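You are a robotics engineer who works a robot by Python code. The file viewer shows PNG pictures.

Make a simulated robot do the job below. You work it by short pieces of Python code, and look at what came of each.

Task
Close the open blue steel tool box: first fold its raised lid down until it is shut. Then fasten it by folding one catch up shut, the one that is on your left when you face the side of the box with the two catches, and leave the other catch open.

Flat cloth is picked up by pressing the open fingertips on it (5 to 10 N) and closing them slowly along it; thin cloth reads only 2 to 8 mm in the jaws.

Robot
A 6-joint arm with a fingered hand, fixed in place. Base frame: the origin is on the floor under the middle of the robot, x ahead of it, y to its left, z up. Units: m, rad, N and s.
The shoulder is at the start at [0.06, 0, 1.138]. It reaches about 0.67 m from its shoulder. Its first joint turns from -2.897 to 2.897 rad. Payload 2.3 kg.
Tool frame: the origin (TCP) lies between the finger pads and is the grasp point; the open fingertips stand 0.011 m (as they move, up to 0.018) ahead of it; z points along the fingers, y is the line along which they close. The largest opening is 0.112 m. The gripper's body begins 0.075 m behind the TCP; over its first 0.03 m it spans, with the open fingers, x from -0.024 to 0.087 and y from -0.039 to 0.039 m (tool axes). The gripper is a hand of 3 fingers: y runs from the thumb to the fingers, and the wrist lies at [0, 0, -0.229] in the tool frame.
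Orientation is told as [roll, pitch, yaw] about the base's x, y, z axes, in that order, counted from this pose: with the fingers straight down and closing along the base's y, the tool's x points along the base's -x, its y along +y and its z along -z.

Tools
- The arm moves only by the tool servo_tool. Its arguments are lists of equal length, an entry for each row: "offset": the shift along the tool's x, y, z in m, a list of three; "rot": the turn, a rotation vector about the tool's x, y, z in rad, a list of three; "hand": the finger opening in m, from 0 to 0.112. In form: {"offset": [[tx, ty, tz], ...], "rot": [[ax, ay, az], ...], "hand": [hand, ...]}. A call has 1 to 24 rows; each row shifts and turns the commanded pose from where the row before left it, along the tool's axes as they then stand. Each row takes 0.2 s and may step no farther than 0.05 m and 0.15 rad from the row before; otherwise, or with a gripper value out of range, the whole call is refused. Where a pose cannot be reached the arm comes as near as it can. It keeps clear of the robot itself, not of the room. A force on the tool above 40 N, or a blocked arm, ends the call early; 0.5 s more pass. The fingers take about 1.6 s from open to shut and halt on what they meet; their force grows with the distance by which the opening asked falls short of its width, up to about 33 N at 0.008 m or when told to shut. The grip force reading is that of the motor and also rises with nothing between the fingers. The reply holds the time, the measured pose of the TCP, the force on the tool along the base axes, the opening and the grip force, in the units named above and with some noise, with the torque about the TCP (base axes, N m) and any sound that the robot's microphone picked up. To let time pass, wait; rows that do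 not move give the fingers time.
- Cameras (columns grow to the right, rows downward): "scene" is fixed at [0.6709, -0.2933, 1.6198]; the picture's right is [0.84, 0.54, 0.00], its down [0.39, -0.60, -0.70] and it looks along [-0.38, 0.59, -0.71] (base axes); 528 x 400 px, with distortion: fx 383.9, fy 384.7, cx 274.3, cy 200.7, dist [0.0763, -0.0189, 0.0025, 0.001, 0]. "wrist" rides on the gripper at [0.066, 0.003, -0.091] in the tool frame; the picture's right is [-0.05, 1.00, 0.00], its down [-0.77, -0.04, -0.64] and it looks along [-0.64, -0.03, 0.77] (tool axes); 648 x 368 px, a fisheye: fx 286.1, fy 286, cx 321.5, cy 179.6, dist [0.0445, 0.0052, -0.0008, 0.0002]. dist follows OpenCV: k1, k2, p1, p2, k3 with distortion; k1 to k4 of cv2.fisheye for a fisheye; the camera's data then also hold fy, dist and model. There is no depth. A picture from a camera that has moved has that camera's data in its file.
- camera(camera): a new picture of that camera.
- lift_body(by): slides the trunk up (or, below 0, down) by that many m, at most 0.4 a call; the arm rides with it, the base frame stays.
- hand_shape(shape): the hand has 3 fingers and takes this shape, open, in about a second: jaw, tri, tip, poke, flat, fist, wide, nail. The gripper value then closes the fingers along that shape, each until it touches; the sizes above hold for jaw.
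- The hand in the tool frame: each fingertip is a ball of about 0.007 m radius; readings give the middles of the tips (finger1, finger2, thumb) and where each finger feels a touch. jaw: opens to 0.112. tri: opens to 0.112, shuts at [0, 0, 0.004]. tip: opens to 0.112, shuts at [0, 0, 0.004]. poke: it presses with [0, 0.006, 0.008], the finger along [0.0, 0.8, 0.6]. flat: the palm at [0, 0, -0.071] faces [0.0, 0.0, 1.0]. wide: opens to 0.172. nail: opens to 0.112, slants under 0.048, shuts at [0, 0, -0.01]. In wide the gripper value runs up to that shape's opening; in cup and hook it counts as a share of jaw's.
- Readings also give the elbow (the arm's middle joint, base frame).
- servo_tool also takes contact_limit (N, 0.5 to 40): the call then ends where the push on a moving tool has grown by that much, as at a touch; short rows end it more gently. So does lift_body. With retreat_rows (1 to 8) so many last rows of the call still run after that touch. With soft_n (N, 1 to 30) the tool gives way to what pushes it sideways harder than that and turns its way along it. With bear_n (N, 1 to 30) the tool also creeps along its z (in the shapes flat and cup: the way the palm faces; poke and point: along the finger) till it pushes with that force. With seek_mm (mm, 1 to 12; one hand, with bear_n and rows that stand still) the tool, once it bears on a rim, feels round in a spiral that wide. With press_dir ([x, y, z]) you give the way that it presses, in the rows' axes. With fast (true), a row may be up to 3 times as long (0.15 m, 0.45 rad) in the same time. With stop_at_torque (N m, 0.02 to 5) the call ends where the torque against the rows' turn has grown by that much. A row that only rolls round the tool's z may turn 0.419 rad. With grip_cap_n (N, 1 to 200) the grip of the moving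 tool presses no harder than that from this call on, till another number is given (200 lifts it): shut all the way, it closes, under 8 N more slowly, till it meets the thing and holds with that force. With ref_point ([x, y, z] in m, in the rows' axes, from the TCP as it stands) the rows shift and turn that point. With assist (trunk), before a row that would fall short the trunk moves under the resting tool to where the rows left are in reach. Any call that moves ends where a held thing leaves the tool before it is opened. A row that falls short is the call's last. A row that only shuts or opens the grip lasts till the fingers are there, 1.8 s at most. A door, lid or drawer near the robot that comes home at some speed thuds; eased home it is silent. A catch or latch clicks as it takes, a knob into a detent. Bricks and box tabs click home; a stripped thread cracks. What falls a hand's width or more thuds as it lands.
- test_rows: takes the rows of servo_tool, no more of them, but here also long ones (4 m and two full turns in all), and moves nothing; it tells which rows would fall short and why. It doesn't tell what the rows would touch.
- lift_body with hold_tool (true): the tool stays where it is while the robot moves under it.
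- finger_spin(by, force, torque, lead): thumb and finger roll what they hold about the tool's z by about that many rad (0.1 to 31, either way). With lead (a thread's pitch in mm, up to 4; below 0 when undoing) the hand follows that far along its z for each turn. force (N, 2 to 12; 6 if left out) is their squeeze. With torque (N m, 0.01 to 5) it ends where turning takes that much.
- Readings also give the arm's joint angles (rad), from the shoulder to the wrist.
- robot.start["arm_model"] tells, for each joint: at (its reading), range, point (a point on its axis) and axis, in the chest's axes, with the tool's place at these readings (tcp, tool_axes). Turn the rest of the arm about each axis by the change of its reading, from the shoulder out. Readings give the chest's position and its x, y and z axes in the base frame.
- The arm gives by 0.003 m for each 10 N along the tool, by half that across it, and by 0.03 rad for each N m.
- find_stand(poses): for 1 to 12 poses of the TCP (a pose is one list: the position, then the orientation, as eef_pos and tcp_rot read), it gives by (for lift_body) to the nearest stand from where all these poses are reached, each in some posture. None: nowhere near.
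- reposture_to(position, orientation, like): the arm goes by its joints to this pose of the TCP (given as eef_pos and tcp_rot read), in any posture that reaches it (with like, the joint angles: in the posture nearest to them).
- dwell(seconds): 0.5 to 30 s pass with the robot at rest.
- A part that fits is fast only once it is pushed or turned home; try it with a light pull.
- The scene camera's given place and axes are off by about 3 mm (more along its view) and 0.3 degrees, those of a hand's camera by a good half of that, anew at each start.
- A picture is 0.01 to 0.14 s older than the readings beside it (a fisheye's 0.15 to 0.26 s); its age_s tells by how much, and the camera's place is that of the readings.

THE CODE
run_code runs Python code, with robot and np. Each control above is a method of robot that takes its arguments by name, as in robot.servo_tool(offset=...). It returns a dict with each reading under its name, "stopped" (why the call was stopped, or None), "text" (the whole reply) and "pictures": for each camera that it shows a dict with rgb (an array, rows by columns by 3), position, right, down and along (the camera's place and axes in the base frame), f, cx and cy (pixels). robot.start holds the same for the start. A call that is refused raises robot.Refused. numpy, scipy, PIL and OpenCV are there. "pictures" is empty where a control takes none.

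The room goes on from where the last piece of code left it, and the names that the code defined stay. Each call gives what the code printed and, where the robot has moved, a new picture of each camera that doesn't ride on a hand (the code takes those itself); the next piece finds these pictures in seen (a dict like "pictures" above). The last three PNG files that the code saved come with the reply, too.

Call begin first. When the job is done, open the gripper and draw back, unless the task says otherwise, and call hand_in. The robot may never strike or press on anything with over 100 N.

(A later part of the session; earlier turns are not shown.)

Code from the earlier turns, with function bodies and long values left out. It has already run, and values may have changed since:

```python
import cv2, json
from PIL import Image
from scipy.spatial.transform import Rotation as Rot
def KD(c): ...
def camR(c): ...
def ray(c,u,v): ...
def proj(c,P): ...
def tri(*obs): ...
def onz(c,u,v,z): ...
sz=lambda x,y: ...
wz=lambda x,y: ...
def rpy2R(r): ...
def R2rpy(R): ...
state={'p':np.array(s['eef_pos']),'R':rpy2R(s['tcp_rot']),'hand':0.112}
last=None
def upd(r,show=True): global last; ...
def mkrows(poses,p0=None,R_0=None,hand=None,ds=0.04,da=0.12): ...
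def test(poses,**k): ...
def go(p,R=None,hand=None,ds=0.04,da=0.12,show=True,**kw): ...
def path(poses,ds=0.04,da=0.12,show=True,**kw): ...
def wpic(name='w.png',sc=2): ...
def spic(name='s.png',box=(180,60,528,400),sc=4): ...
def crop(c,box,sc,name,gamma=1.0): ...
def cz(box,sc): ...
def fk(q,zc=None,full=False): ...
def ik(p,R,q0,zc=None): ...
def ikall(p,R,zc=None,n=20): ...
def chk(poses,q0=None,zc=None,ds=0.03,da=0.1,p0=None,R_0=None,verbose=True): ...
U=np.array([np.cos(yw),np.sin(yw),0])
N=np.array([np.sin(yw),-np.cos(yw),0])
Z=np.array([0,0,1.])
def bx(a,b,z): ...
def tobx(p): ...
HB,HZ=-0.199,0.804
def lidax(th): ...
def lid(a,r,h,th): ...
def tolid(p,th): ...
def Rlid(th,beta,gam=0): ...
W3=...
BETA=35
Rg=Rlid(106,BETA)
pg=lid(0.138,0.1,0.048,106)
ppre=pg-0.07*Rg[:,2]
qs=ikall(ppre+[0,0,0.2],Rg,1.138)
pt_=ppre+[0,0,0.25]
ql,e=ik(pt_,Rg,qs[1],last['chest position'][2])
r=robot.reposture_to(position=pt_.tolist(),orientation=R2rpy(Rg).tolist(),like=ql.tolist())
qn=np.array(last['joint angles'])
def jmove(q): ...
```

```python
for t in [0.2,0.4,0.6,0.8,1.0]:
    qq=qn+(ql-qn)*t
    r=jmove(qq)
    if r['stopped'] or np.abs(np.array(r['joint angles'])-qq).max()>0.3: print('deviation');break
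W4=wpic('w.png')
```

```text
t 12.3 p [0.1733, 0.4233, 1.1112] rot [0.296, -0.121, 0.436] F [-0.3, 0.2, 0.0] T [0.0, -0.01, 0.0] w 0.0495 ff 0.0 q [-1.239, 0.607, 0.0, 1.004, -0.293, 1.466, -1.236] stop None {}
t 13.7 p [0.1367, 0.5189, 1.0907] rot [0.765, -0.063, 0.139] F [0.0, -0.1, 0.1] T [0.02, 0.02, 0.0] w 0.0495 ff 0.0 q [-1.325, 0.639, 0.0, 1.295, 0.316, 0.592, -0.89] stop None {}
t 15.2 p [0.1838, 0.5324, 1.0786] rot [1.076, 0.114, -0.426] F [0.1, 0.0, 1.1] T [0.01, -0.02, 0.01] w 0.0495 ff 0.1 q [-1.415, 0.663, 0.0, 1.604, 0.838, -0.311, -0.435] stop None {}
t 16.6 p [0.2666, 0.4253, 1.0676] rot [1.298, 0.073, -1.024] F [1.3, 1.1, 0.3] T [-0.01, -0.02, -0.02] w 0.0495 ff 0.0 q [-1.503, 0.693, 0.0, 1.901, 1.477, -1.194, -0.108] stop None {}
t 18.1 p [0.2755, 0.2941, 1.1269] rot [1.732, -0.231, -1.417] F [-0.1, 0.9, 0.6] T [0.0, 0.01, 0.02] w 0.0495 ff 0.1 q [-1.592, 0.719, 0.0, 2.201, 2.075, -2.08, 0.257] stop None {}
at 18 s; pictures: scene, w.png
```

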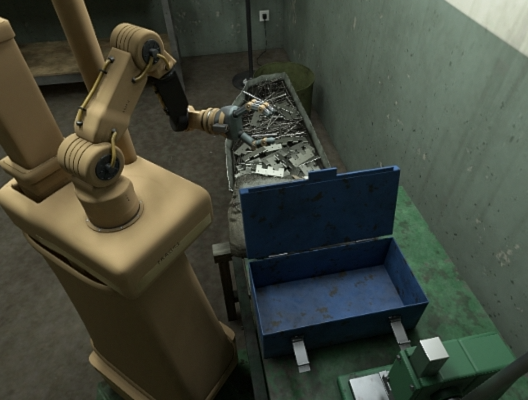

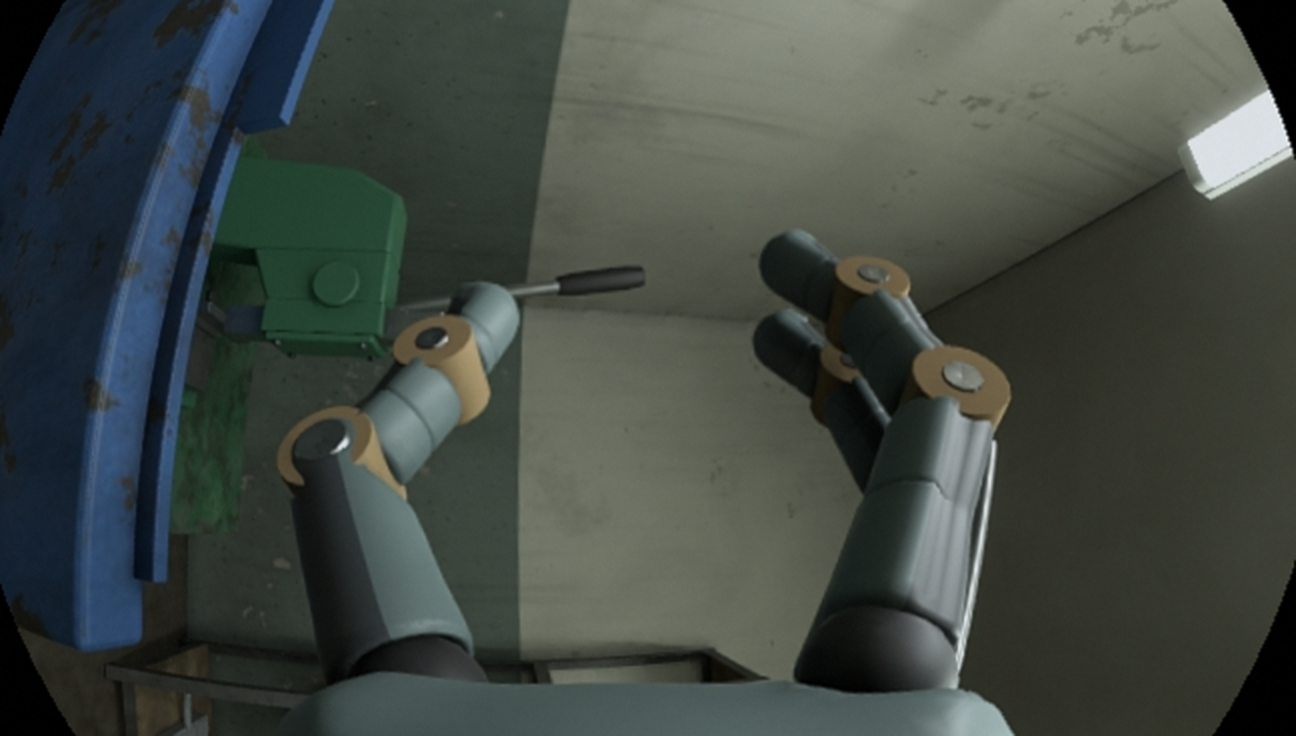

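```python
def arcq(beta,gam,zc,a=0.165,q0=[-1.36,1.2,0,1.75,1.95,-2.1,0.34]):
    q,e=ik(lid(a,0.1,0.043,106),Rlid(106,beta,gam),q0,zc);Q=[q];E=[e]
    for t in np.linspace(106,0,19)[1:]:
        q,e=ik(lid(a,0.1,0.043,t),Rlid(t,beta,gam),q,zc);Q.append(q);E.append(e)
    return np.array(Q),max(E)
print(Rlid(106,55,15)[:,2],Rlid(106,55,-15)[:,2])
for beta in [45,55,65]:
  for gam in [-12,0,12]:
    for zc in [0.9,1.0,1.08,1.14]:
        Q,e=arcq(beta,gam,zc)
        print(beta,gam,zc,'err %.4f'%e,'step %.2f'%np.abs(np.diff(Q,axis=0)).max(),'min|q6| %.2f'%np.abs(Q[:,5]).min(),np.round(Q[0],2),np.round(Q[-1],2))
```

```text
[ 0.9795 -0.1991 -0.0307] [ 0.8789 -0.0979  0.4669]
45 -12 0.9 err 0.0114 step 0.60 min|q6| 0.13 [-1.27  1.08  0.    1.68  1.92 -2.28  0.24] [-0.47  0.38  0.    1.82  2.86 -0.13 -1.45]
45 -12 1.0 err 0.0000 step 0.49 min|q6| 0.25 [-1.27  1.48  0.    1.35  1.98 -2.34  0.35] [-0.42  0.65  0.    1.9  -0.17 -0.25  1.6 ]
45 -12 1.08 err 0.0000 step 0.27 min|q6| 0.51 [-1.27  1.9   0.    0.8   1.88 -2.24  0.17] [-0.42  0.94  0.    1.84  0.01 -0.51  1.55]
45 -12 1.14 err 0.0228 step 0.31 min|q6| 0.64 [-1.28  2.06  0.    0.65  1.8  -2.11  0.09] [-0.42  1.17  0.    1.71  0.07 -0.64  1.56]
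45 0 0.9 err 0.0503 step 0.44 min|q6| 0.04 [-1.32  0.92  0.    1.72  1.89 -1.98 -0.03] [-0.48  0.38  0.    1.88  2.86 -0.04 -1.48]
45 0 1.0 err 0.0000 step 0.70 min|q6| 0.21 [-1.32  1.3   0.    1.49  1.94 -2.05  0.15] [-0.28  0.69  0.    1.79 -1.31 -0.41  2.7 ]
45 0 1.08 err 0.0000 step 0.32 min|q6| 0.47 [-1.32  1.66  0.    1.12  1.94 -2.04  0.13] [-0.28  0.96  0.    1.74 -0.8  -0.51  2.21]
45 0 1.14 err 0.0011 step 0.34 min|q6| 0.59 [-1.32  2.06  0.    0.51  1.87 -1.94 -0.12] [-0.28  1.19  0.    1.61 -0.63 -0.59  2.06]
45 12 0.9 err 0.0760 step 2.16 min|q6| 0.04 [-1.34  0.79  0.    1.69  1.94 -1.73 -0.31] [-0.16  0.57  0.    1.47  0.71  0.91  0.03]
45 12 1.0 err 0.0000 step 1.68 min|q6| 0.08 [-1.34  1.14  0.    1.57  1.94 -1.78 -0.07] [-0.16  0.8   0.    1.59  1.12  0.73 -0.4 ]
45 12 1.08 err 0.0000 step 0.42 min|q6| 0.37 [-1.34  1.46  0.    1.3   1.94 -1.79 -0.01] [-0.16  1.05  0.    1.53 -1.38 -0.7   2.78]
45 12 1.14 err 0.0000 step 0.31 min|q6| 0.53 [-1.34  1.76  0.    0.94  1.94 -1.78 -0.08] [-0.16  1.27  0.    1.39 -1.26 -0.71  2.64]
55 -12 0.9 err 0.0213 step 0.22 min|q6| 0.43 [-1.29  1.2   0.    1.38  2.08 -2.36  0.13] [-0.52  0.43  0.    1.66  2.86 -0.43 -1.32]
55 -12 1.0 err 0.0031 step 0.68 min|q6| 0.14 [-1.29  1.63  0.    0.97  2.1  -2.37  0.15] [-0.46  0.67  0.    1.72  2.86 -0.14 -1.49]
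55 -12 1.08 err 0.0124 step 0.61 min|q6| 0.12 [-1.29  2.06  0.    0.38  1.94 -2.19 -0.12] [-0.45  0.91  0.    1.69  0.19 -0.12  1.17]
55 -12 1.14 err 0.0414 step 0.42 min|q6| 0.25 [-1.31  2.06  0.    0.55  1.94 -2.13  0.  ] [-0.45  1.13  0.    1.59  0.14 -0.25  1.29]
55 0 0.9 err 0.0584 step 0.22 min|q6| 0.29 [-1.34  1.06  0.    1.42  2.09 -2.11 -0.11] [-0.52  0.41  0.    1.76  2.86 -0.29 -1.37]
55 0 1.0 err 0.0424 step 0.54 min|q6| 0.04 [-1.33  1.44  0.    1.15  2.12 -2.14  0.02] [-0.47  0.66  0.    1.78  2.86 -0.04 -1.52]
55 0 1.08 err 0.0010 step 1.16 min|q6| 0.08 [-1.33  1.91  0.    0.51  2.07 -2.09 -0.18] [-0.32  0.95  0.    1.59 -1.66 -0.3   3.  ]
55 0 1.14 err 0.0223 step 0.70 min|q6| 0.23 [-1.34  2.06  0.    0.41  2.01 -1.98 -0.19] [-0.32  1.16  0.    1.48 -1.28 -0.3   2.61]
55 12 0.9 err 0.0963 step 0.18 min|q6| 0.19 [-1.35  0.95  0.    1.4   2.15 -1.91 -0.34] [-0.52  0.39  0.    1.83  2.86 -0.19 -1.4 ]
55 12 1.0 err 0.0662 step 2.23 min|q6| 0.03 [-1.35  1.28  0.    1.24  2.15 -1.91 -0.16] [-0.21  0.83  0.    1.39  0.63  0.81  0.12]
55 12 1.08 err 0.0000 step 0.30 min|q6| 0.06 [-1.35  1.63  0.    0.89  2.15 -1.91 -0.17] [-0.21  1.05  0.    1.37  0.9   0.67 -0.12]
55 12 1.14 err 0.0931 step 2.37 min|q6| 0.16 [-1.35  2.04  0.    0.27  2.13 -1.87 -0.39] [-0.21  1.23  0.    1.34 -1.62 -0.59  3.  ]
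65 -12 0.9 err 0.0362 step 0.14 min|q6| 0.68 [-1.29  1.37  0.    0.99  2.21 -2.46 -0.01] [-0.57  0.49  0.    1.53  2.86 -0.68 -1.22]
65 -12 1.0 err 0.0612 step 1.54 min|q6| 0.45 [-1.29  1.93  0.    0.27  2.06 -2.32 -0.27] [-0.52  0.72  0.    1.55  2.86 -0.45 -1.33]
65 -12 1.08 err 0.0629 step 1.55 min|q6| 0.29 [-1.31  2.06  0.    0.31  2.06 -2.25 -0.17] [-0.49  0.95  0.    1.48  2.86 -0.29 -1.43]
65 -12 1.14 err 0.0616 step 1.46 min|q6| 0.18 [-1.32  2.06  0.    0.47  2.06 -2.18 -0.05] [-0.48  1.15  0.    1.39  2.65 -0.18 -1.27]
65 0 0.9 err 0.0710 step 0.14 min|q6| 0.51 [-1.33  1.25  0.    1.03  2.26 -2.27 -0.2 ] [-0.55  0.45  0.    1.65  2.86 -0.51 -1.28]
65 0 1.0 err 0.0509 step 0.28 min|q6| 0.29 [-1.33  1.72  0.    0.52  2.24 -2.26 -0.24] [-0.51  0.69  0.    1.66  2.86 -0.29 -1.41]
65 0 1.08 err 0.0664 step 1.58 min|q6| 0.15 [-1.34  1.99  0.    0.27  2.17 -2.15 -0.29] [-0.48  0.92  0.    1.58  2.86 -0.15 -1.5 ]
65 0 1.14 err 0.0637 step 1.51 min|q6| 0.06 [-1.34  2.06  0.    0.33  2.14 -2.05 -0.22] [-0.46  1.13  0.    1.47  2.86 -0.06 -1.55]
65 12 0.9 err 0.1072 step 0.14 min|q6| 0.38 [-1.35  1.14  0.    1.01  2.33 -2.12 -0.38] [-0.55  0.42  0.    1.74  2.86 -0.38 -1.31]
65 12 1.0 err 0.0889 step 0.21 min|q6| 0.18 [-1.35  1.5   0.    0.76  2.34 -2.11 -0.28] [-0.51  0.67  0.    1.73  2.86 -0.18 -1.44]
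65 12 1.08 err 0.0790 step 1.57 min|q6| 0.06 [-1.35  1.9   0.    0.27  2.3  -2.06 -0.4 ] [-0.48  0.91  0.    1.65  2.86 -0.06 -1.52]
65 12 1.14 err 0.0664 step 2.39 min|q6| 0.03 [-1.35  2.01  0.    0.27  2.25 -1.95 -0.35] [-0.26  1.31  0.    1.01  0.48  0.77  0.29]
at 18 s; pictures: none, as the robot has not moved
```

```python
BETA=42
Rg=Rlid(106,BETA);pg=lid(0.1375,0.1,0.046,106)-0.004*Rg[:,2];ppre=pg-0.10*Rg[:,2]
print(tobx(ppre))
go(np.r_[ppre[:2],1.12],Rg)
upd(robot.lift_body(by=-0.085));print(last['chest position'])
chk([(ppre,Rg),(pg,Rg)])
print(test([(ppre,Rg),(pg,Rg)]))
```

```text
[ 0.0602 -0.3377  0.8683]
t 18.9 p [0.2422, 0.2971, 1.119] rot [1.765, -0.203, -1.545] F [-0.1, -0.7, 0.2] T [0.04, -0.01, 0.02] w 0.0495 ff 0.1 q [-1.714, 0.84, 0.0, 1.993, 2.374, -2.218, 0.269] stop None {}
t 20.5 p [0.2423, 0.2981, 1.0334] rot [1.765, -0.203, -1.543] F [-0.5, -0.7, 0.8] T [0.02, 0.01, -0.04] w 0.0495 ff 0.1 q [-1.716, 0.84, 0.0, 1.991, 2.374, -2.217, 0.267] stop None {}
[-0.0023, 0.0032, 1.0529]
[0.242 0.298 0.868] q [-1.71  1.53  0.    1.5   2.4  -2.2   0.45] err 0.0000 maxstep 0.12
[0.34  0.305 0.887] q [-1.37  1.46  0.    1.52  2.01 -2.12  0.37] err 0.0000 maxstep 0.10
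every row is in reach
fingertips at the last pose, as now bent (base frame): [[0.339, 0.321, 0.916], [0.339, 0.301, 0.92], [0.35, 0.299, 0.856]]
at 20 s; pictures: scene
```

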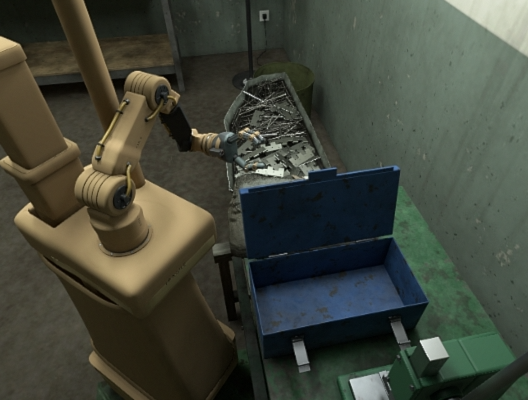

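```python
go(ppre+[0,0,0.06],Rg,ds=0.025)
W5=wpic('a.png')
go(pg-0.07*Rg[:,2],Rg,ds=0.02,contact_limit=6)
robot.dwell(seconds=0.5)
W6=wpic('b.png')
```

```text
t 22.1 p [0.2417, 0.2965, 0.9291] rot [1.762, -0.208, -1.542] F [1.1, -0.5, 0.4] T [-0.01, 0.01, -0.03] w 0.0495 ff 0.1 q [-1.716, 1.269, 0.0, 1.752, 2.403, -2.204, 0.447] stop None {}
t 25.2 p [0.273, 0.3011, 0.8738] rot [1.76, -0.206, -1.542] F [0.4, -0.4, 0.2] T [0.01, 0.0, -0.01] w 0.0495 ff 0.0 q [-1.609, 1.506, 0.0, 1.524, 2.286, -2.182, 0.442] stop None {}
at 26 s; pictures: scene, a.png, b.png
```

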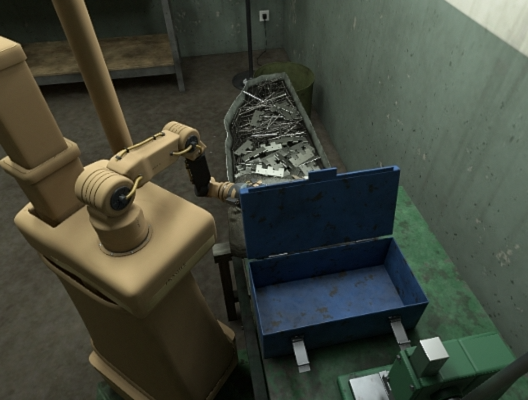

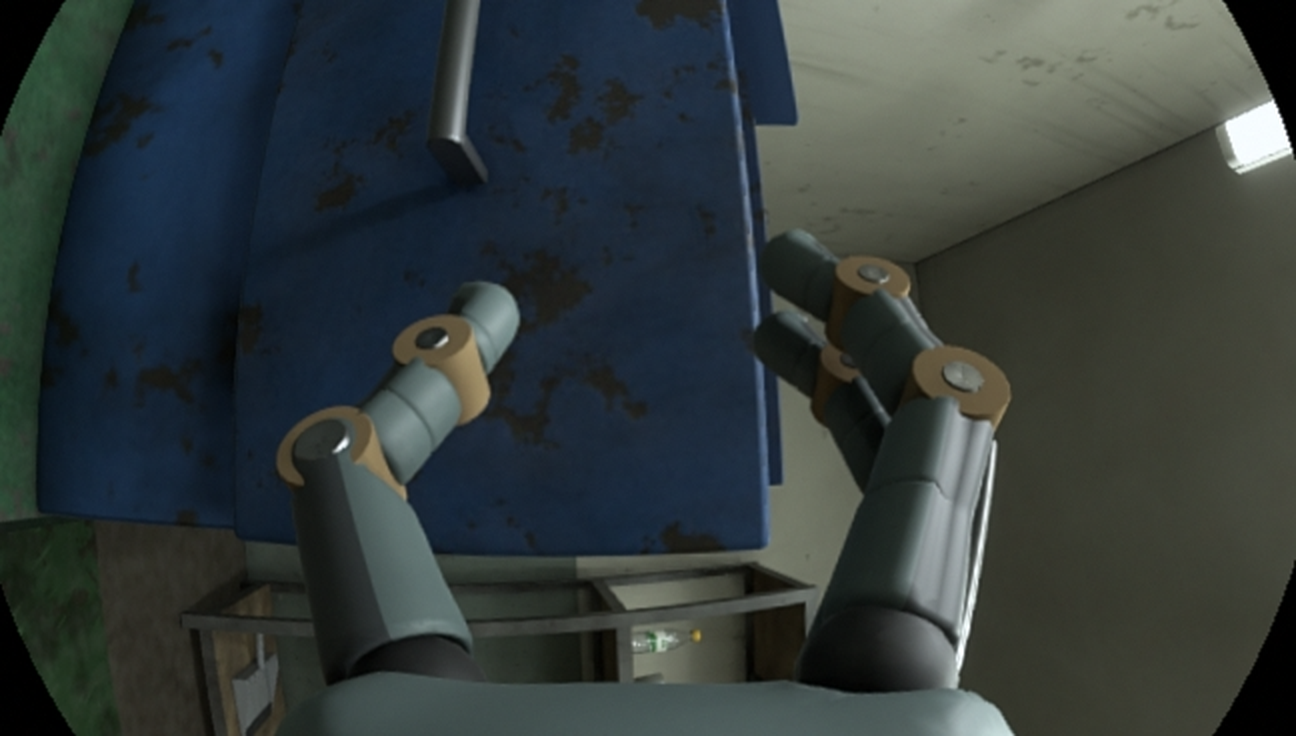

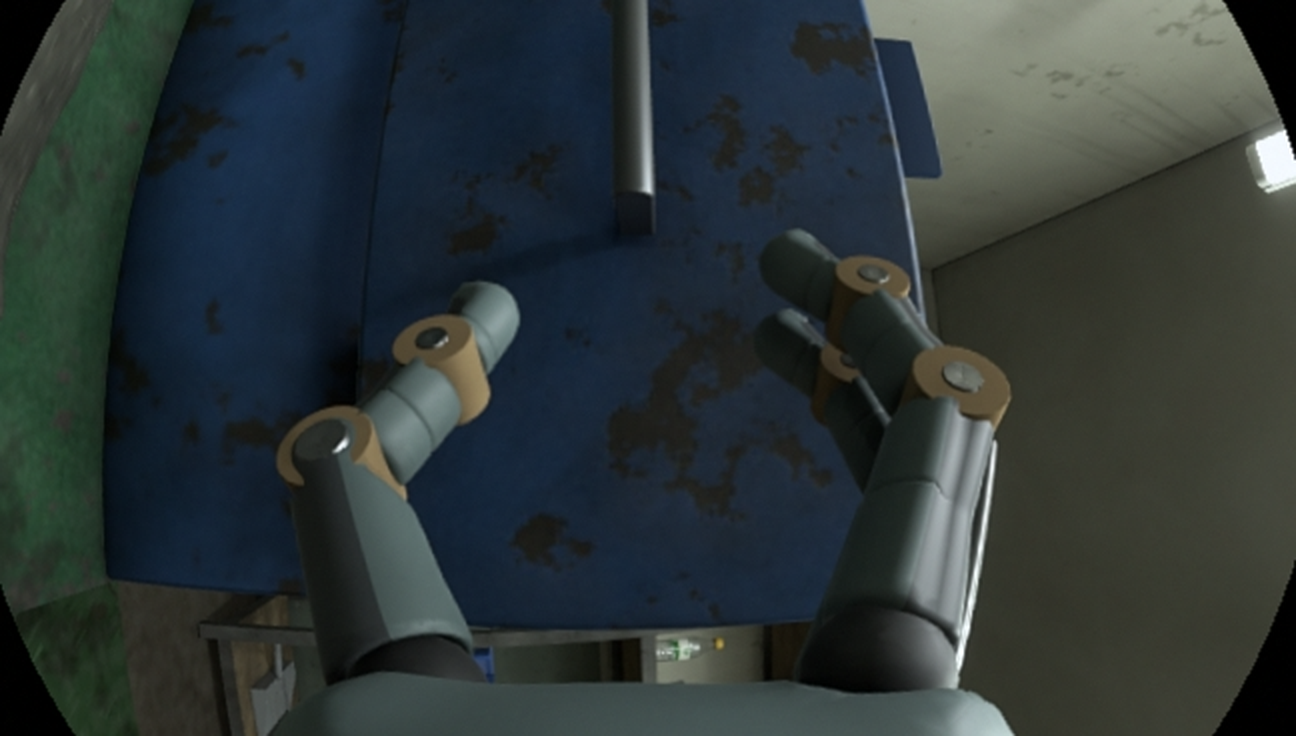

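```python
for n,a,b in [('post top lo',(428,146),(615,197)),('post top hi',(464,145),(654,197)),('post base hi',(487,182),(655,233)),('post base lo',(455,183),(620,234)),('tabL',(797,124),(942,176)),('lidTL',(768,547),None)]:
    if b is None: continue
    p_,e=tri((W5,*wz(*a)),(W6,*wz(*b)));print(n,e,tolid(p_,106))
go(pg-0.025*Rg[:,2],Rg,ds=0.02,contact_limit=4)
robot.dwell(seconds=0.5)
W7=wpic('b.png')
print(tolid(state['p'],106),last['fingertips'])
```

```text
post top lo [0.0006, 0.0006] [0.1283 0.093  0.0598]
post top hi [0.0006, 0.0006] [0.1292 0.1038 0.0565]
post base hi [0.0004, 0.0004] [0.1285 0.1037 0.0303]
post base lo [0.0002, 0.0002] [0.128  0.0924 0.0325]
tabL [0.0005, 0.0005] [0.1609 0.2212 0.0082]
t 27.8 p [0.3158, 0.3032, 0.8811] rot [1.76, -0.202, -1.543] F [-0.4, 0.3, -0.5] T [0.02, -0.01, 0.0] w 0.0495 ff 0.1 q [-1.459, 1.473, 0.0, 1.539, 2.115, -2.147, 0.412] stop None {}
[0.116  0.0991 0.066 ] [[0.0097, 0.0312, 0.0046], [-0.0104, 0.0311, 0.005], [-0.0001, -0.0328, 0.0039]]
at 28 s; pictures: scene, b.png
```

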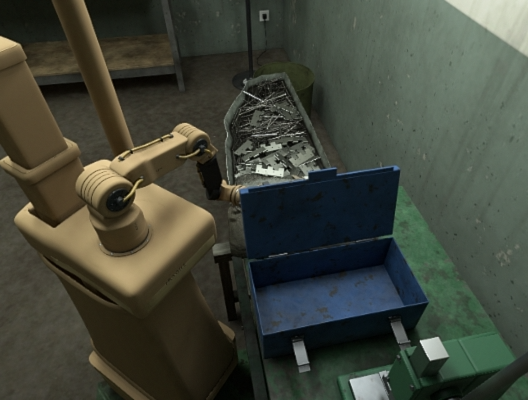

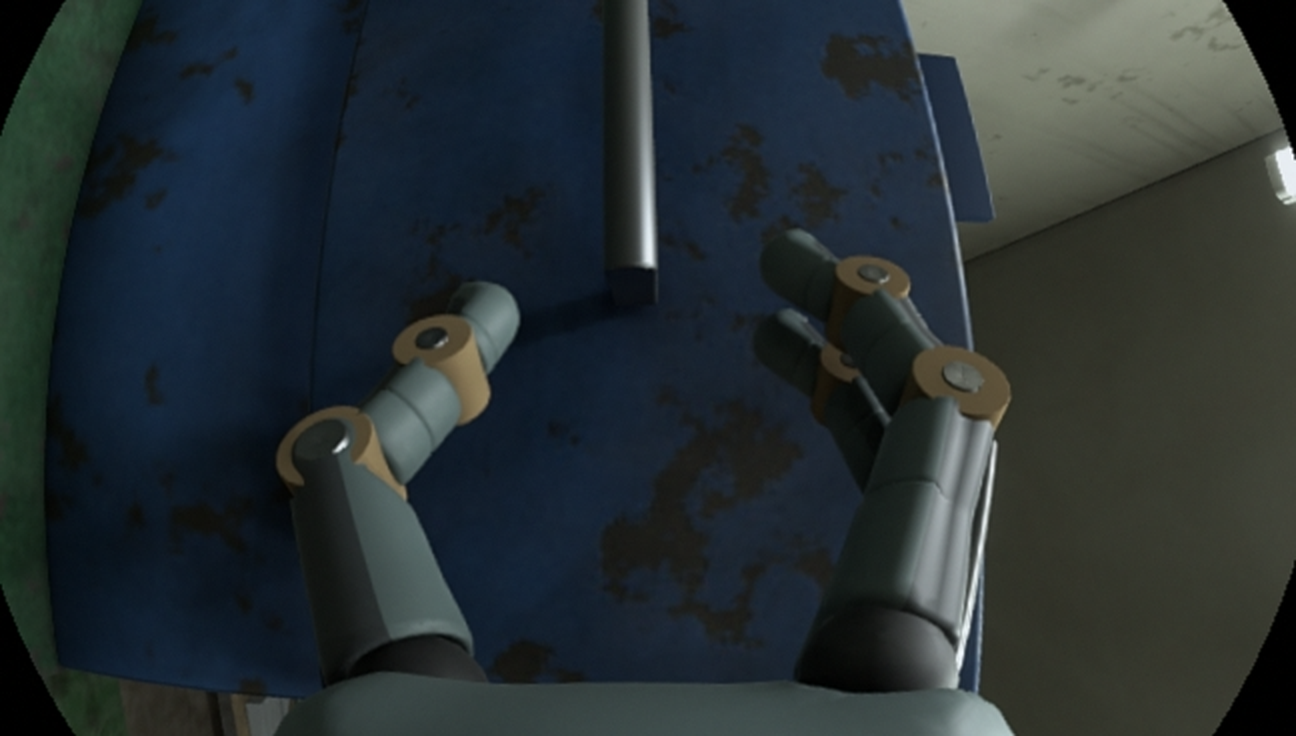

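```python
def overlay(c,segs,box,sc,name,gamma=0.7,dots=[]):
    im=c['rgb'][box[1]:box[3],box[0]:box[2]];im=(255*(im/255.)**gamma).astype(np.uint8)
    im=np.array(Image.fromarray(im).resize((im.shape[1]*sc,im.shape[0]*sc),Image.LANCZOS))
    f=lambda P:((proj(c,P)-box[:2]+.5)*sc-.5)
    for a,b in segs:
        uv=f(np.linspace(a,b,20)); cv2.polylines(im,[uv.round().astype(np.int32)],False,(255,255,0),1,cv2.LINE_AA)
    for d in dots: cv2.circle(im,tuple(int(x) for x in f(d)[0].round()),3,(255,0,0),-1)
    Image.fromarray(im).save(name)
def lidsegs(th):
    L=lambda a,r,h:lid(a,r,h,th);S=[]
    for h in (0.0,0.021):
        c=[L(0,0.003,h),L(.395,0.003,h),L(.395,.197,h),L(0,.197,h)]
        S+=[(c[i],c[(i+1)%4]) for i in range(4)]
    for r_ in (0.094,0.104):
        S+=[(L(.128,r_,.021),L(.128,r_,.056)),(L(.128,r_,.056),L(.267,r_,.056)),(L(.267,r_,.056),L(.267,r_,.021))]
    S+=[(L(.128,.094,.021),L(.128,.104,.021)),(L(.128,.094,.056),L(.128,.104,.056))]
    S+=[(L(.163,.2,.002),L(.163,.225,.002)),(L(.163,.225,.002),L(.233,.225,.002)),(L(.233,.225,.002),L(.233,.2,.002))]
    return S
overlay(W7,lidsegs(106),(0,0,648,368),2,'a.png',dots=[state['p']+state['R']@np.array(f) for f in last['fingertips']])
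overlay(W3,lidsegs(106),(150,60,400,310),5,'b.png')
overlay(W6,lidsegs(106),(0,0,648,368),2,'c.png')
E_=cz((220,0),6)
print(tolid(tri((W7,*wz(632,268)),(W6,*wz(634,197)),(W3,*E_(405,762)))[0],106))
print(tolid(tri((W7,*wz(635,304)),(W6,*wz(637,234)),(W3,*E_(296,843)))[0],106))
```

```text
[0.129  0.0983 0.059 ]
[0.1297 0.0976 0.0276]
at 28 s; pictures: a.png, b.png, c.png
```

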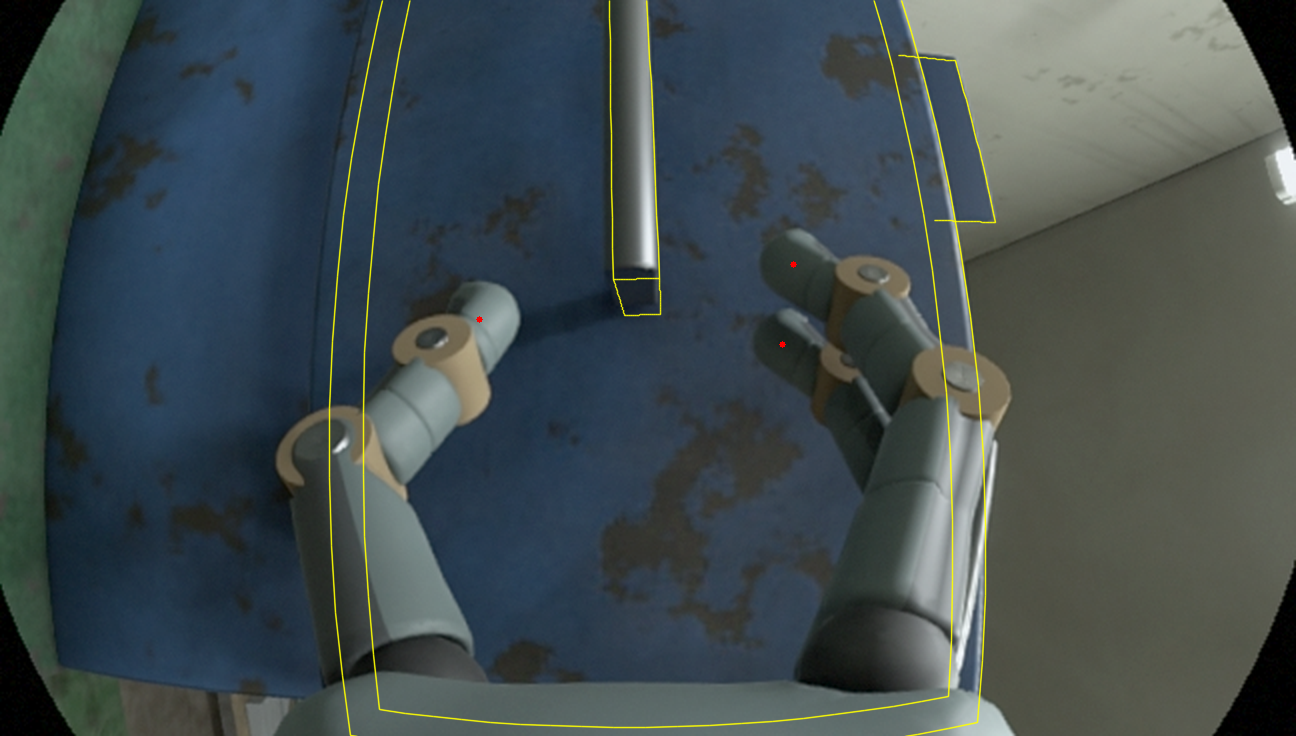

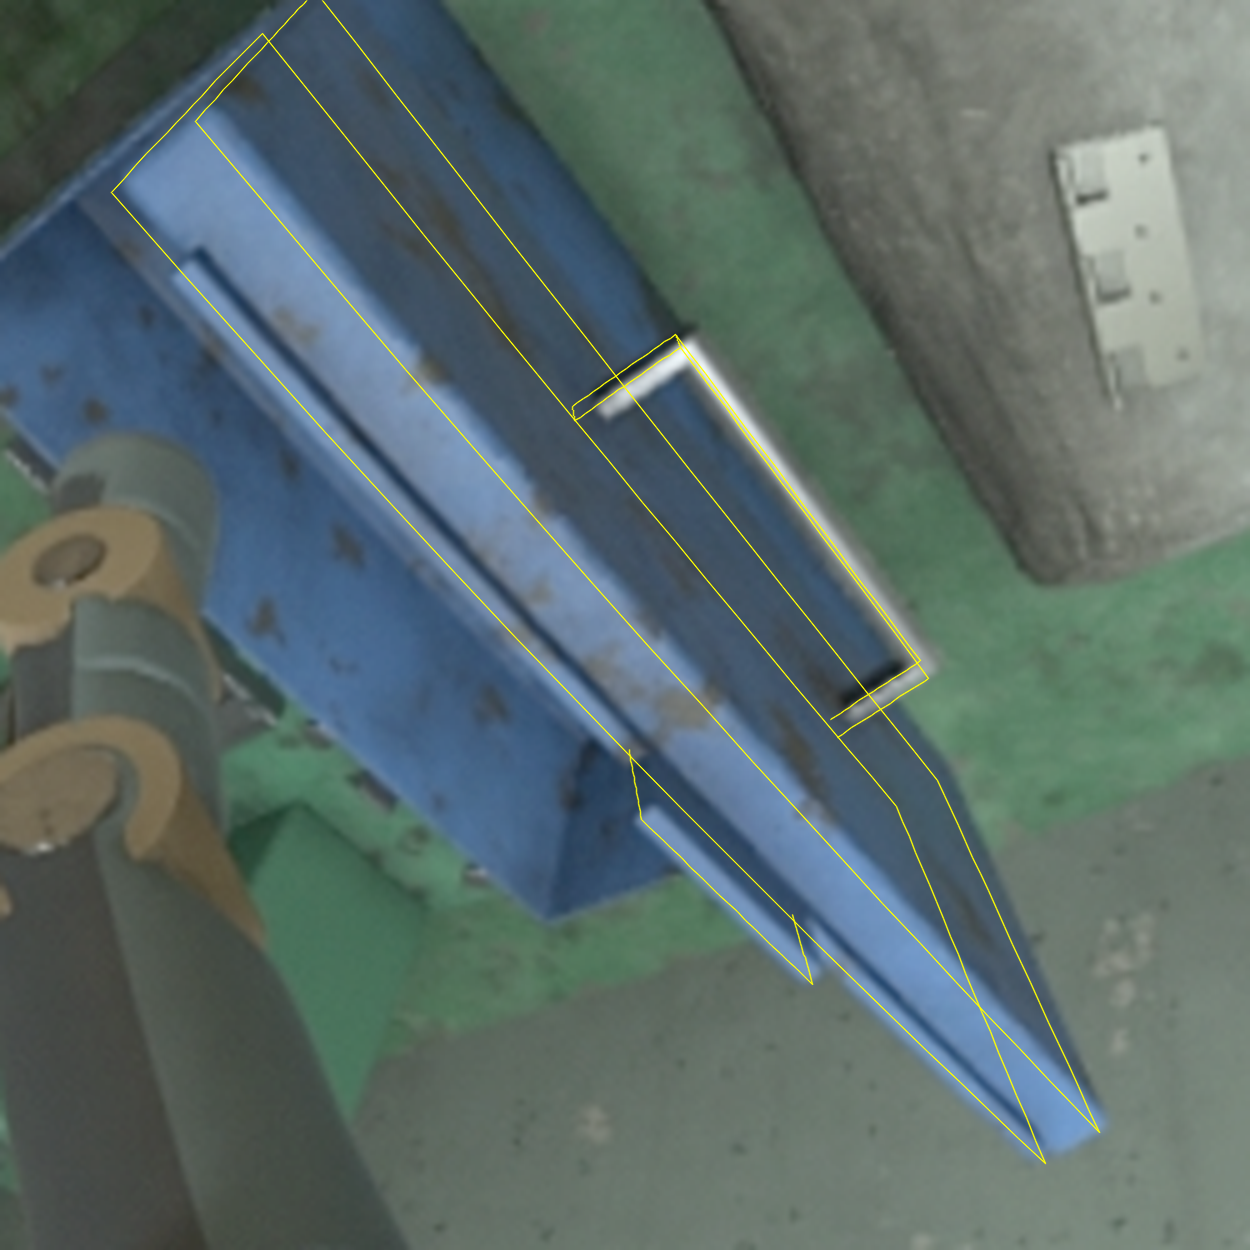

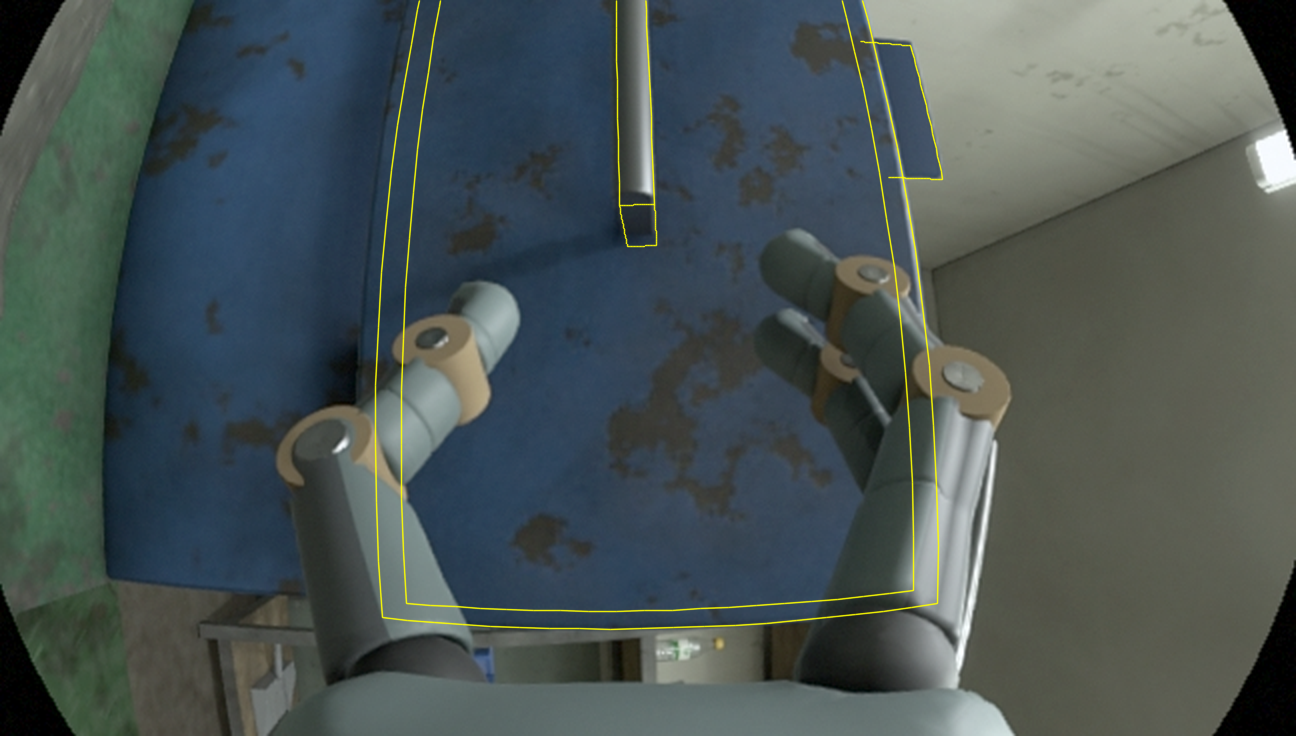

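```python
pg=lid(0.140,0.0985,0.047,106)-0.004*Rg[:,2]
go(pg,Rg,ds=0.01,contact_limit=4)
print(tolid(state['p'],106))
def still(n=3,hand=None,**kw):
    if hand is not None: state['hand']=hand
    return upd(robot.servo_tool(offset=[[0,0,0]]*n,rot=[[0,0,0]]*n,hand=[state['hand']]*n,**kw))
r=still(2,hand=0.0,grip_cap_n=25)
r=still(4);print(r['text'])
W8=wpic('a.png')
```

```text
t 29.8 p [0.341, 0.3067, 0.8859] rot [1.761, -0.205, -1.532] F [-0.1, 0.8, -0.5] T [0.01, 0.03, 0.03] w 0.0495 ff 0.0 q [-1.374, 1.466, 0.0, 1.517, 2.0, -2.117, 0.365] stop None {}
[0.1363 0.0995 0.0499]
t 32.1 p [0.3439, 0.3072, 0.8853] rot [1.761, -0.207, -1.533] F [6.1, 2.5, 1.7] T [0.15, -0.21, 0.1] w 0.0038 ff 26.1 q [-1.367, 1.461, 0.0, 1.52, 1.99, -2.115, 0.363] stop None {'touch': [[0.0109, 0.0053, 0.0033], [-0.0106, 0.0051, 0.0026], [-0.0016, -0.0067, -0.0052]]}
t 33.0 p [0.3439, 0.3072, 0.8853] rot [1.76, -0.204, -1.531] F [6.3, 3.2, 0.0] T [0.09, -0.22, 0.05] w 0.0041 ff 25.3 q [-1.367, 1.463, 0.0, 1.52, 1.99, -2.117, 0.365] stop None {'touch': [[0.0113, 0.0047, 0.0026], [-0.01, 0.0049, 0.0036], [-0.0019, -0.0075, -0.0059]]}
t: 33.0
eef_pos: [0.3439, 0.3072, 0.8853]
tcp_rot: [1.76, -0.204, -1.531]
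ft_force: [6.3, 3.2, 0.0]
mean force: [5.83, 2.69, 1.02]
wrist_torque: [0.09, -0.22, 0.05]
width: 0.0041
finger_force: 25.3
shape: jaw
fingertips: [[0.0095, 0.0075, 0.0041], [-0.0096, 0.0075, 0.0041], [0.0003, -0.0065, 0.0035]]
touch: [[0.0113, 0.0047, 0.0026], [-0.01, 0.0049, 0.0036], [-0.0019, -0.0075, -0.0059]]
joint angles: [-1.367, 1.463, 0.0, 1.52, 1.99, -2.117, 0.365]
elbow: [0.1074, 0.2273, 1.0487]
joints allow a turn about the tool's z of: [2.618, -3.316]
trunk travel left (down, up): [-0.408, 0.182]
chest position: [0.0002, 0.0019, 1.0523]
chest axes: [[1.0, 0.0, -0.0001], [0.0, 1.0, -0.0028], [0.0001, 0.0028, 1.0]]
at 33 s; pictures: scene, a.png
```

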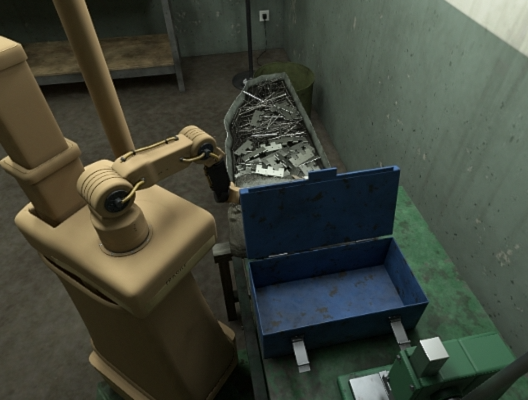

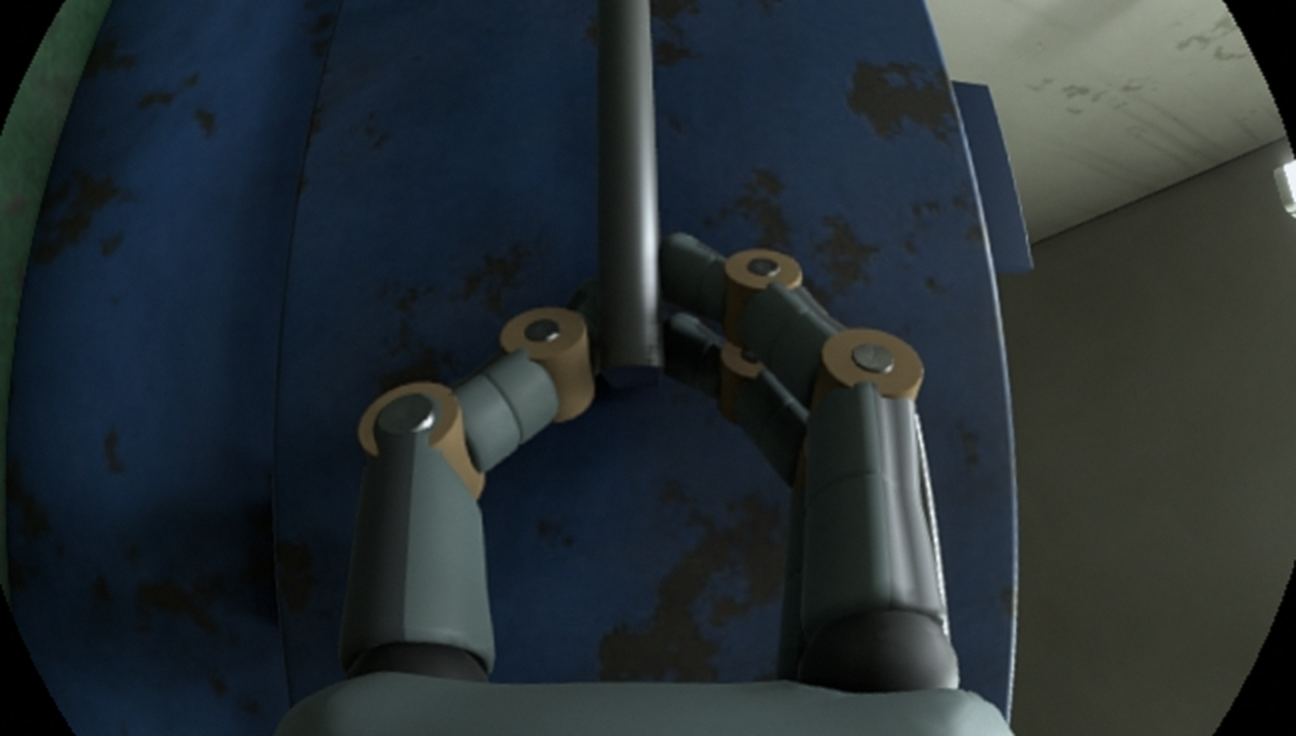

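```python
TH=106.
def rel(dp,n=1,**kw):
    o=(state['R'].T@np.array(dp)/n).tolist()
    return upd(robot.servo_tool(offset=[o]*n+[[0,0,0]]*3,rot=[[0,0,0]]*(n+3),hand=[state['hand']]*(n+3),**kw),False)
def rep():
    F=np.array(last.get('mean force',last['ft_force']));er,en=lidax(TH)
    print('TH',TH,'F(u,r,n)',np.round([F@U,F@er,F@en],1),'T',last['wrist_torque'],'tcp',tolid(state['p'],TH),'w',last['width'],last['finger_force'],'q',np.round(last['joint angles'],2),'stop',last['stopped'],'touch',len(last.get('touch',[])),[(k,last[k]) for k in last if 'sound' in k or 'heard' in k])
def swing(th1,step=2.5,**kw):
    global TH
    n=int(np.ceil(abs(th1-TH)/step));H=bx(0,HB,HZ);p,R=state['p'],state['R'];poses=[]
    ax=np.cross(N,Z)
    for i in range(1,n+1):
        Q=Rot.from_rotvec(ax*np.radians((th1-TH)*i/n)).as_matrix()
        poses.append((H+Q@(p-H),Q@R))
    rows=mkrows(poses)
    for i in range(3):
        rows['offset'].append([0,0,0]);rows['rot'].append([0,0,0]);rows['hand'].append(state['hand'])
    r=upd(robot.servo_tool(**rows,**kw),False);TH=th1;rep()
    if r['stopped']:print(r['text'])
    return r
rel(0.0015*U);rep()
swing(99,2,contact_limit=15)
if not last['stopped']: swing(90,2,contact_limit=15)
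W9=wpic('a.png')
```

```text
TH 106.0 F(u,r,n) [ 3.9  0.6 -4.1] T [0.09, -0.19, 0.08] tcp [0.1398 0.0989 0.0486] w 0.0034 25.4 q [-1.36  1.46  0.    1.51  1.98 -2.11  0.36] stop None touch 3 []
TH 99 F(u,r,n) [ 4.9 -5.  -1.2] T [0.04, -0.18, -0.02] tcp [0.1397 0.097  0.0483] w 0.0025 24.9 q [-1.35  1.35  0.    1.64  1.94 -2.    0.4 ] stop None touch 3 []
TH 90 F(u,r,n) [ 3.9 -5.7 -2.4] T [0.02, -0.19, -0.03] tcp [0.1401 0.097  0.0491] w 0.0017 24.9 q [-1.31  1.21  0.    1.78  1.85 -1.85  0.45] stop None touch 3 []
at 37 s; pictures: scene, a.png
```

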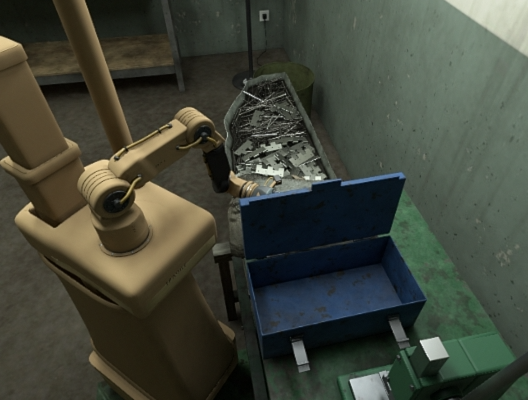

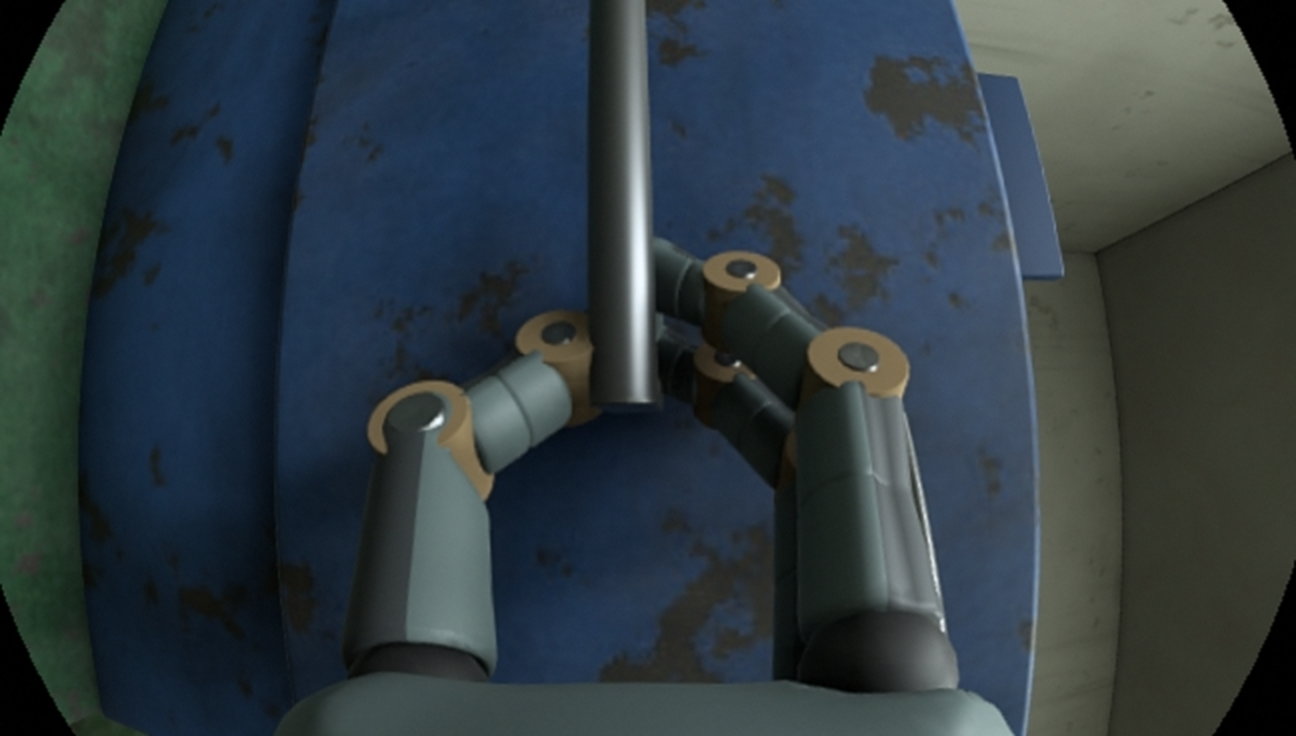

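```python
def trim():
    F=np.array(last.get('mean force',last['ft_force']));er,en=lidax(TH)
    d=np.clip((F@er)*0.00025,-.002,.002)*er+np.clip((F@U)*0.0002,-.0015,.0015)*U
    if np.linalg.norm(d)>0.0006: rel(d);rep()
for t in [80,70,60,50]:
    trim()
    swing(t,2,contact_limit=15)
    if last['stopped']:break
W9=wpic('a.png')
```

```text
TH 90 F(u,r,n) [ 2.5 -4.3 -2.3] T [0.01, -0.19, -0.03] tcp [0.1403 0.0957 0.0489] w 0.0009 25.1 q [-1.31  1.21  0.    1.78  1.84 -1.85  0.44] stop None touch 3 []
TH 80 F(u,r,n) [ 2.7 -6.4 -4.7] T [0.01, -0.2, -0.09] tcp [0.1409 0.0944 0.0474] w 0.0008 25.0 q [-1.25  1.07  0.    1.92  1.72 -1.68  0.5 ] stop None touch 3 []
TH 80 F(u,r,n) [ 1.3 -3.4 -3.1] T [-0.02, -0.2, -0.08] tcp [0.1417 0.094  0.049 ] w 0.0007 25.1 q [-1.25  1.07  0.    1.92  1.72 -1.68  0.5 ] stop None touch 3 []
TH 70 F(u,r,n) [ 4.  -3.8 -4. ] T [0.0, -0.22, -0.06] tcp [0.1412 0.0931 0.0483] w 0.0008 25.2 q [-1.16  0.94  0.    2.04  1.56 -1.5   0.55] stop None touch 3 []
TH 70 F(u,r,n) [ 1.3 -2.2 -3.5] T [-0.01, -0.16, -0.06] tcp [0.1403 0.0934 0.0479] w 0.0008 25.1 q [-1.17  0.94  0.    2.03  1.56 -1.5   0.55] stop None touch 3 []
TH 60 F(u,r,n) [ 2.5 -3.9 -5. ] T [-0.02, -0.17, -0.09] tcp [0.1406 0.0931 0.0491] w 0.0008 25.0 q [-1.06  0.82  0.    2.13  1.37 -1.32  0.61] stop None touch 3 []
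TH 60 F(u,r,n) [ 0.8 -1.7 -3.9] T [-0.06, -0.14, -0.1] tcp [0.1408 0.0927 0.0494] w 0.0005 25.4 q [-1.06  0.83  0.    2.12  1.38 -1.32  0.6 ] stop None touch 3 []
TH 50 F(u,r,n) [ 1.8 -4.1 -5.8] T [-0.04, -0.2, -0.06] tcp [0.1416 0.0921 0.0485] w 0.0004 24.8 q [-0.93  0.73  0.    2.18  1.15 -1.14  0.68] stop None touch 3 []
at 48 s; pictures: scene, a.png
```

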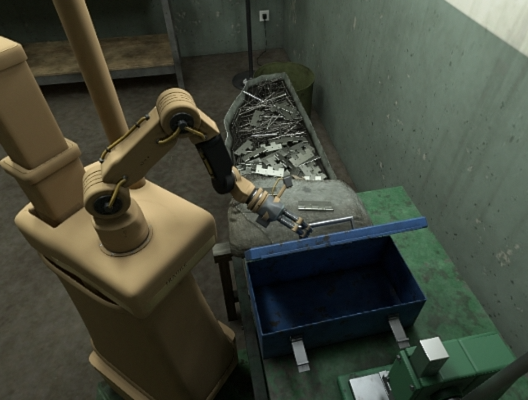

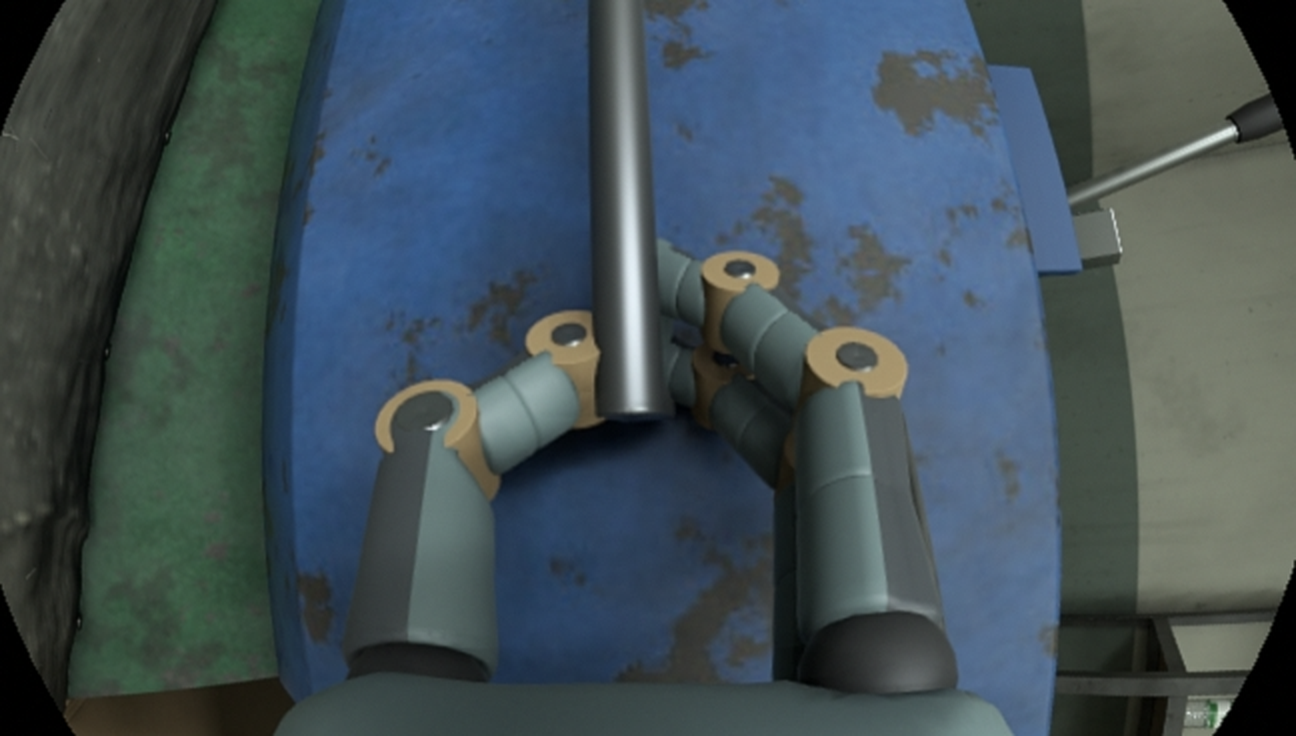

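```python
for t in [40,30,20,8]:
    trim()
    swing(t,1.5,contact_limit=15)
    if last['stopped']:break
trim()
W9=wpic('a.png')
```

```text
TH 50 F(u,r,n) [ 1.7 -4.1 -5.9] T [-0.01, -0.16, -0.04] tcp [0.1416 0.0921 0.0485] w 0.0004 24.2 q [-0.93  0.73  0.    2.18  1.15 -1.14  0.68] stop None touch 3 []
TH 40 F(u,r,n) [ 2.6 -2.8 -5.9] T [-0.04, -0.1, -0.12] tcp [0.1438 0.0922 0.049 ] w 0.0004 25.4 q [-0.79  0.67  0.    2.21  0.88 -0.95  0.8 ] stop None touch 3 []
TH 40 F(u,r,n) [ 1.3  0.2 -4.8] T [-0.05, -0.09, -0.1] tcp [0.1426 0.0904 0.0492] w 0.0 25.0 q [-0.79  0.68  0.    2.21  0.89 -0.96  0.8 ] stop None touch 3 []
TH 30 F(u,r,n) [ 2.9 -1.9 -6.5] T [-0.06, -0.14, -0.07] tcp [0.1433 0.0899 0.0487] w 0.0 24.9 q [-0.65  0.65  0.    2.2   0.59 -0.79  0.98] stop None touch 3 []
TH 30 F(u,r,n) [ 2.3 -1.5 -6.5] T [-0.03, -0.13, -0.08] tcp [0.1433 0.0899 0.0487] w 0.0 24.9 q [-0.65  0.65  0.    2.19  0.59 -0.78  0.98] stop None touch 3 []
TH 20 F(u,r,n) [ 2.7  0.1 -5.7] T [-0.06, -0.11, -0.05] tcp [0.1438 0.089  0.049 ] w 0.0 25.2 q [-0.5   0.67  0.    2.15  0.18 -0.66  1.28] stop None touch 3 []
TH 8 F(u,r,n) [ 1.3 -0.9 -6.9] T [-0.03, -0.05, -0.08] tcp [0.1443 0.0902 0.0493] w 0.0 25.2 q [-0.34  0.73  0.    2.05 -0.33 -0.6   1.75] stop None touch 3 []
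at 60 s; pictures: scene, a.png
```

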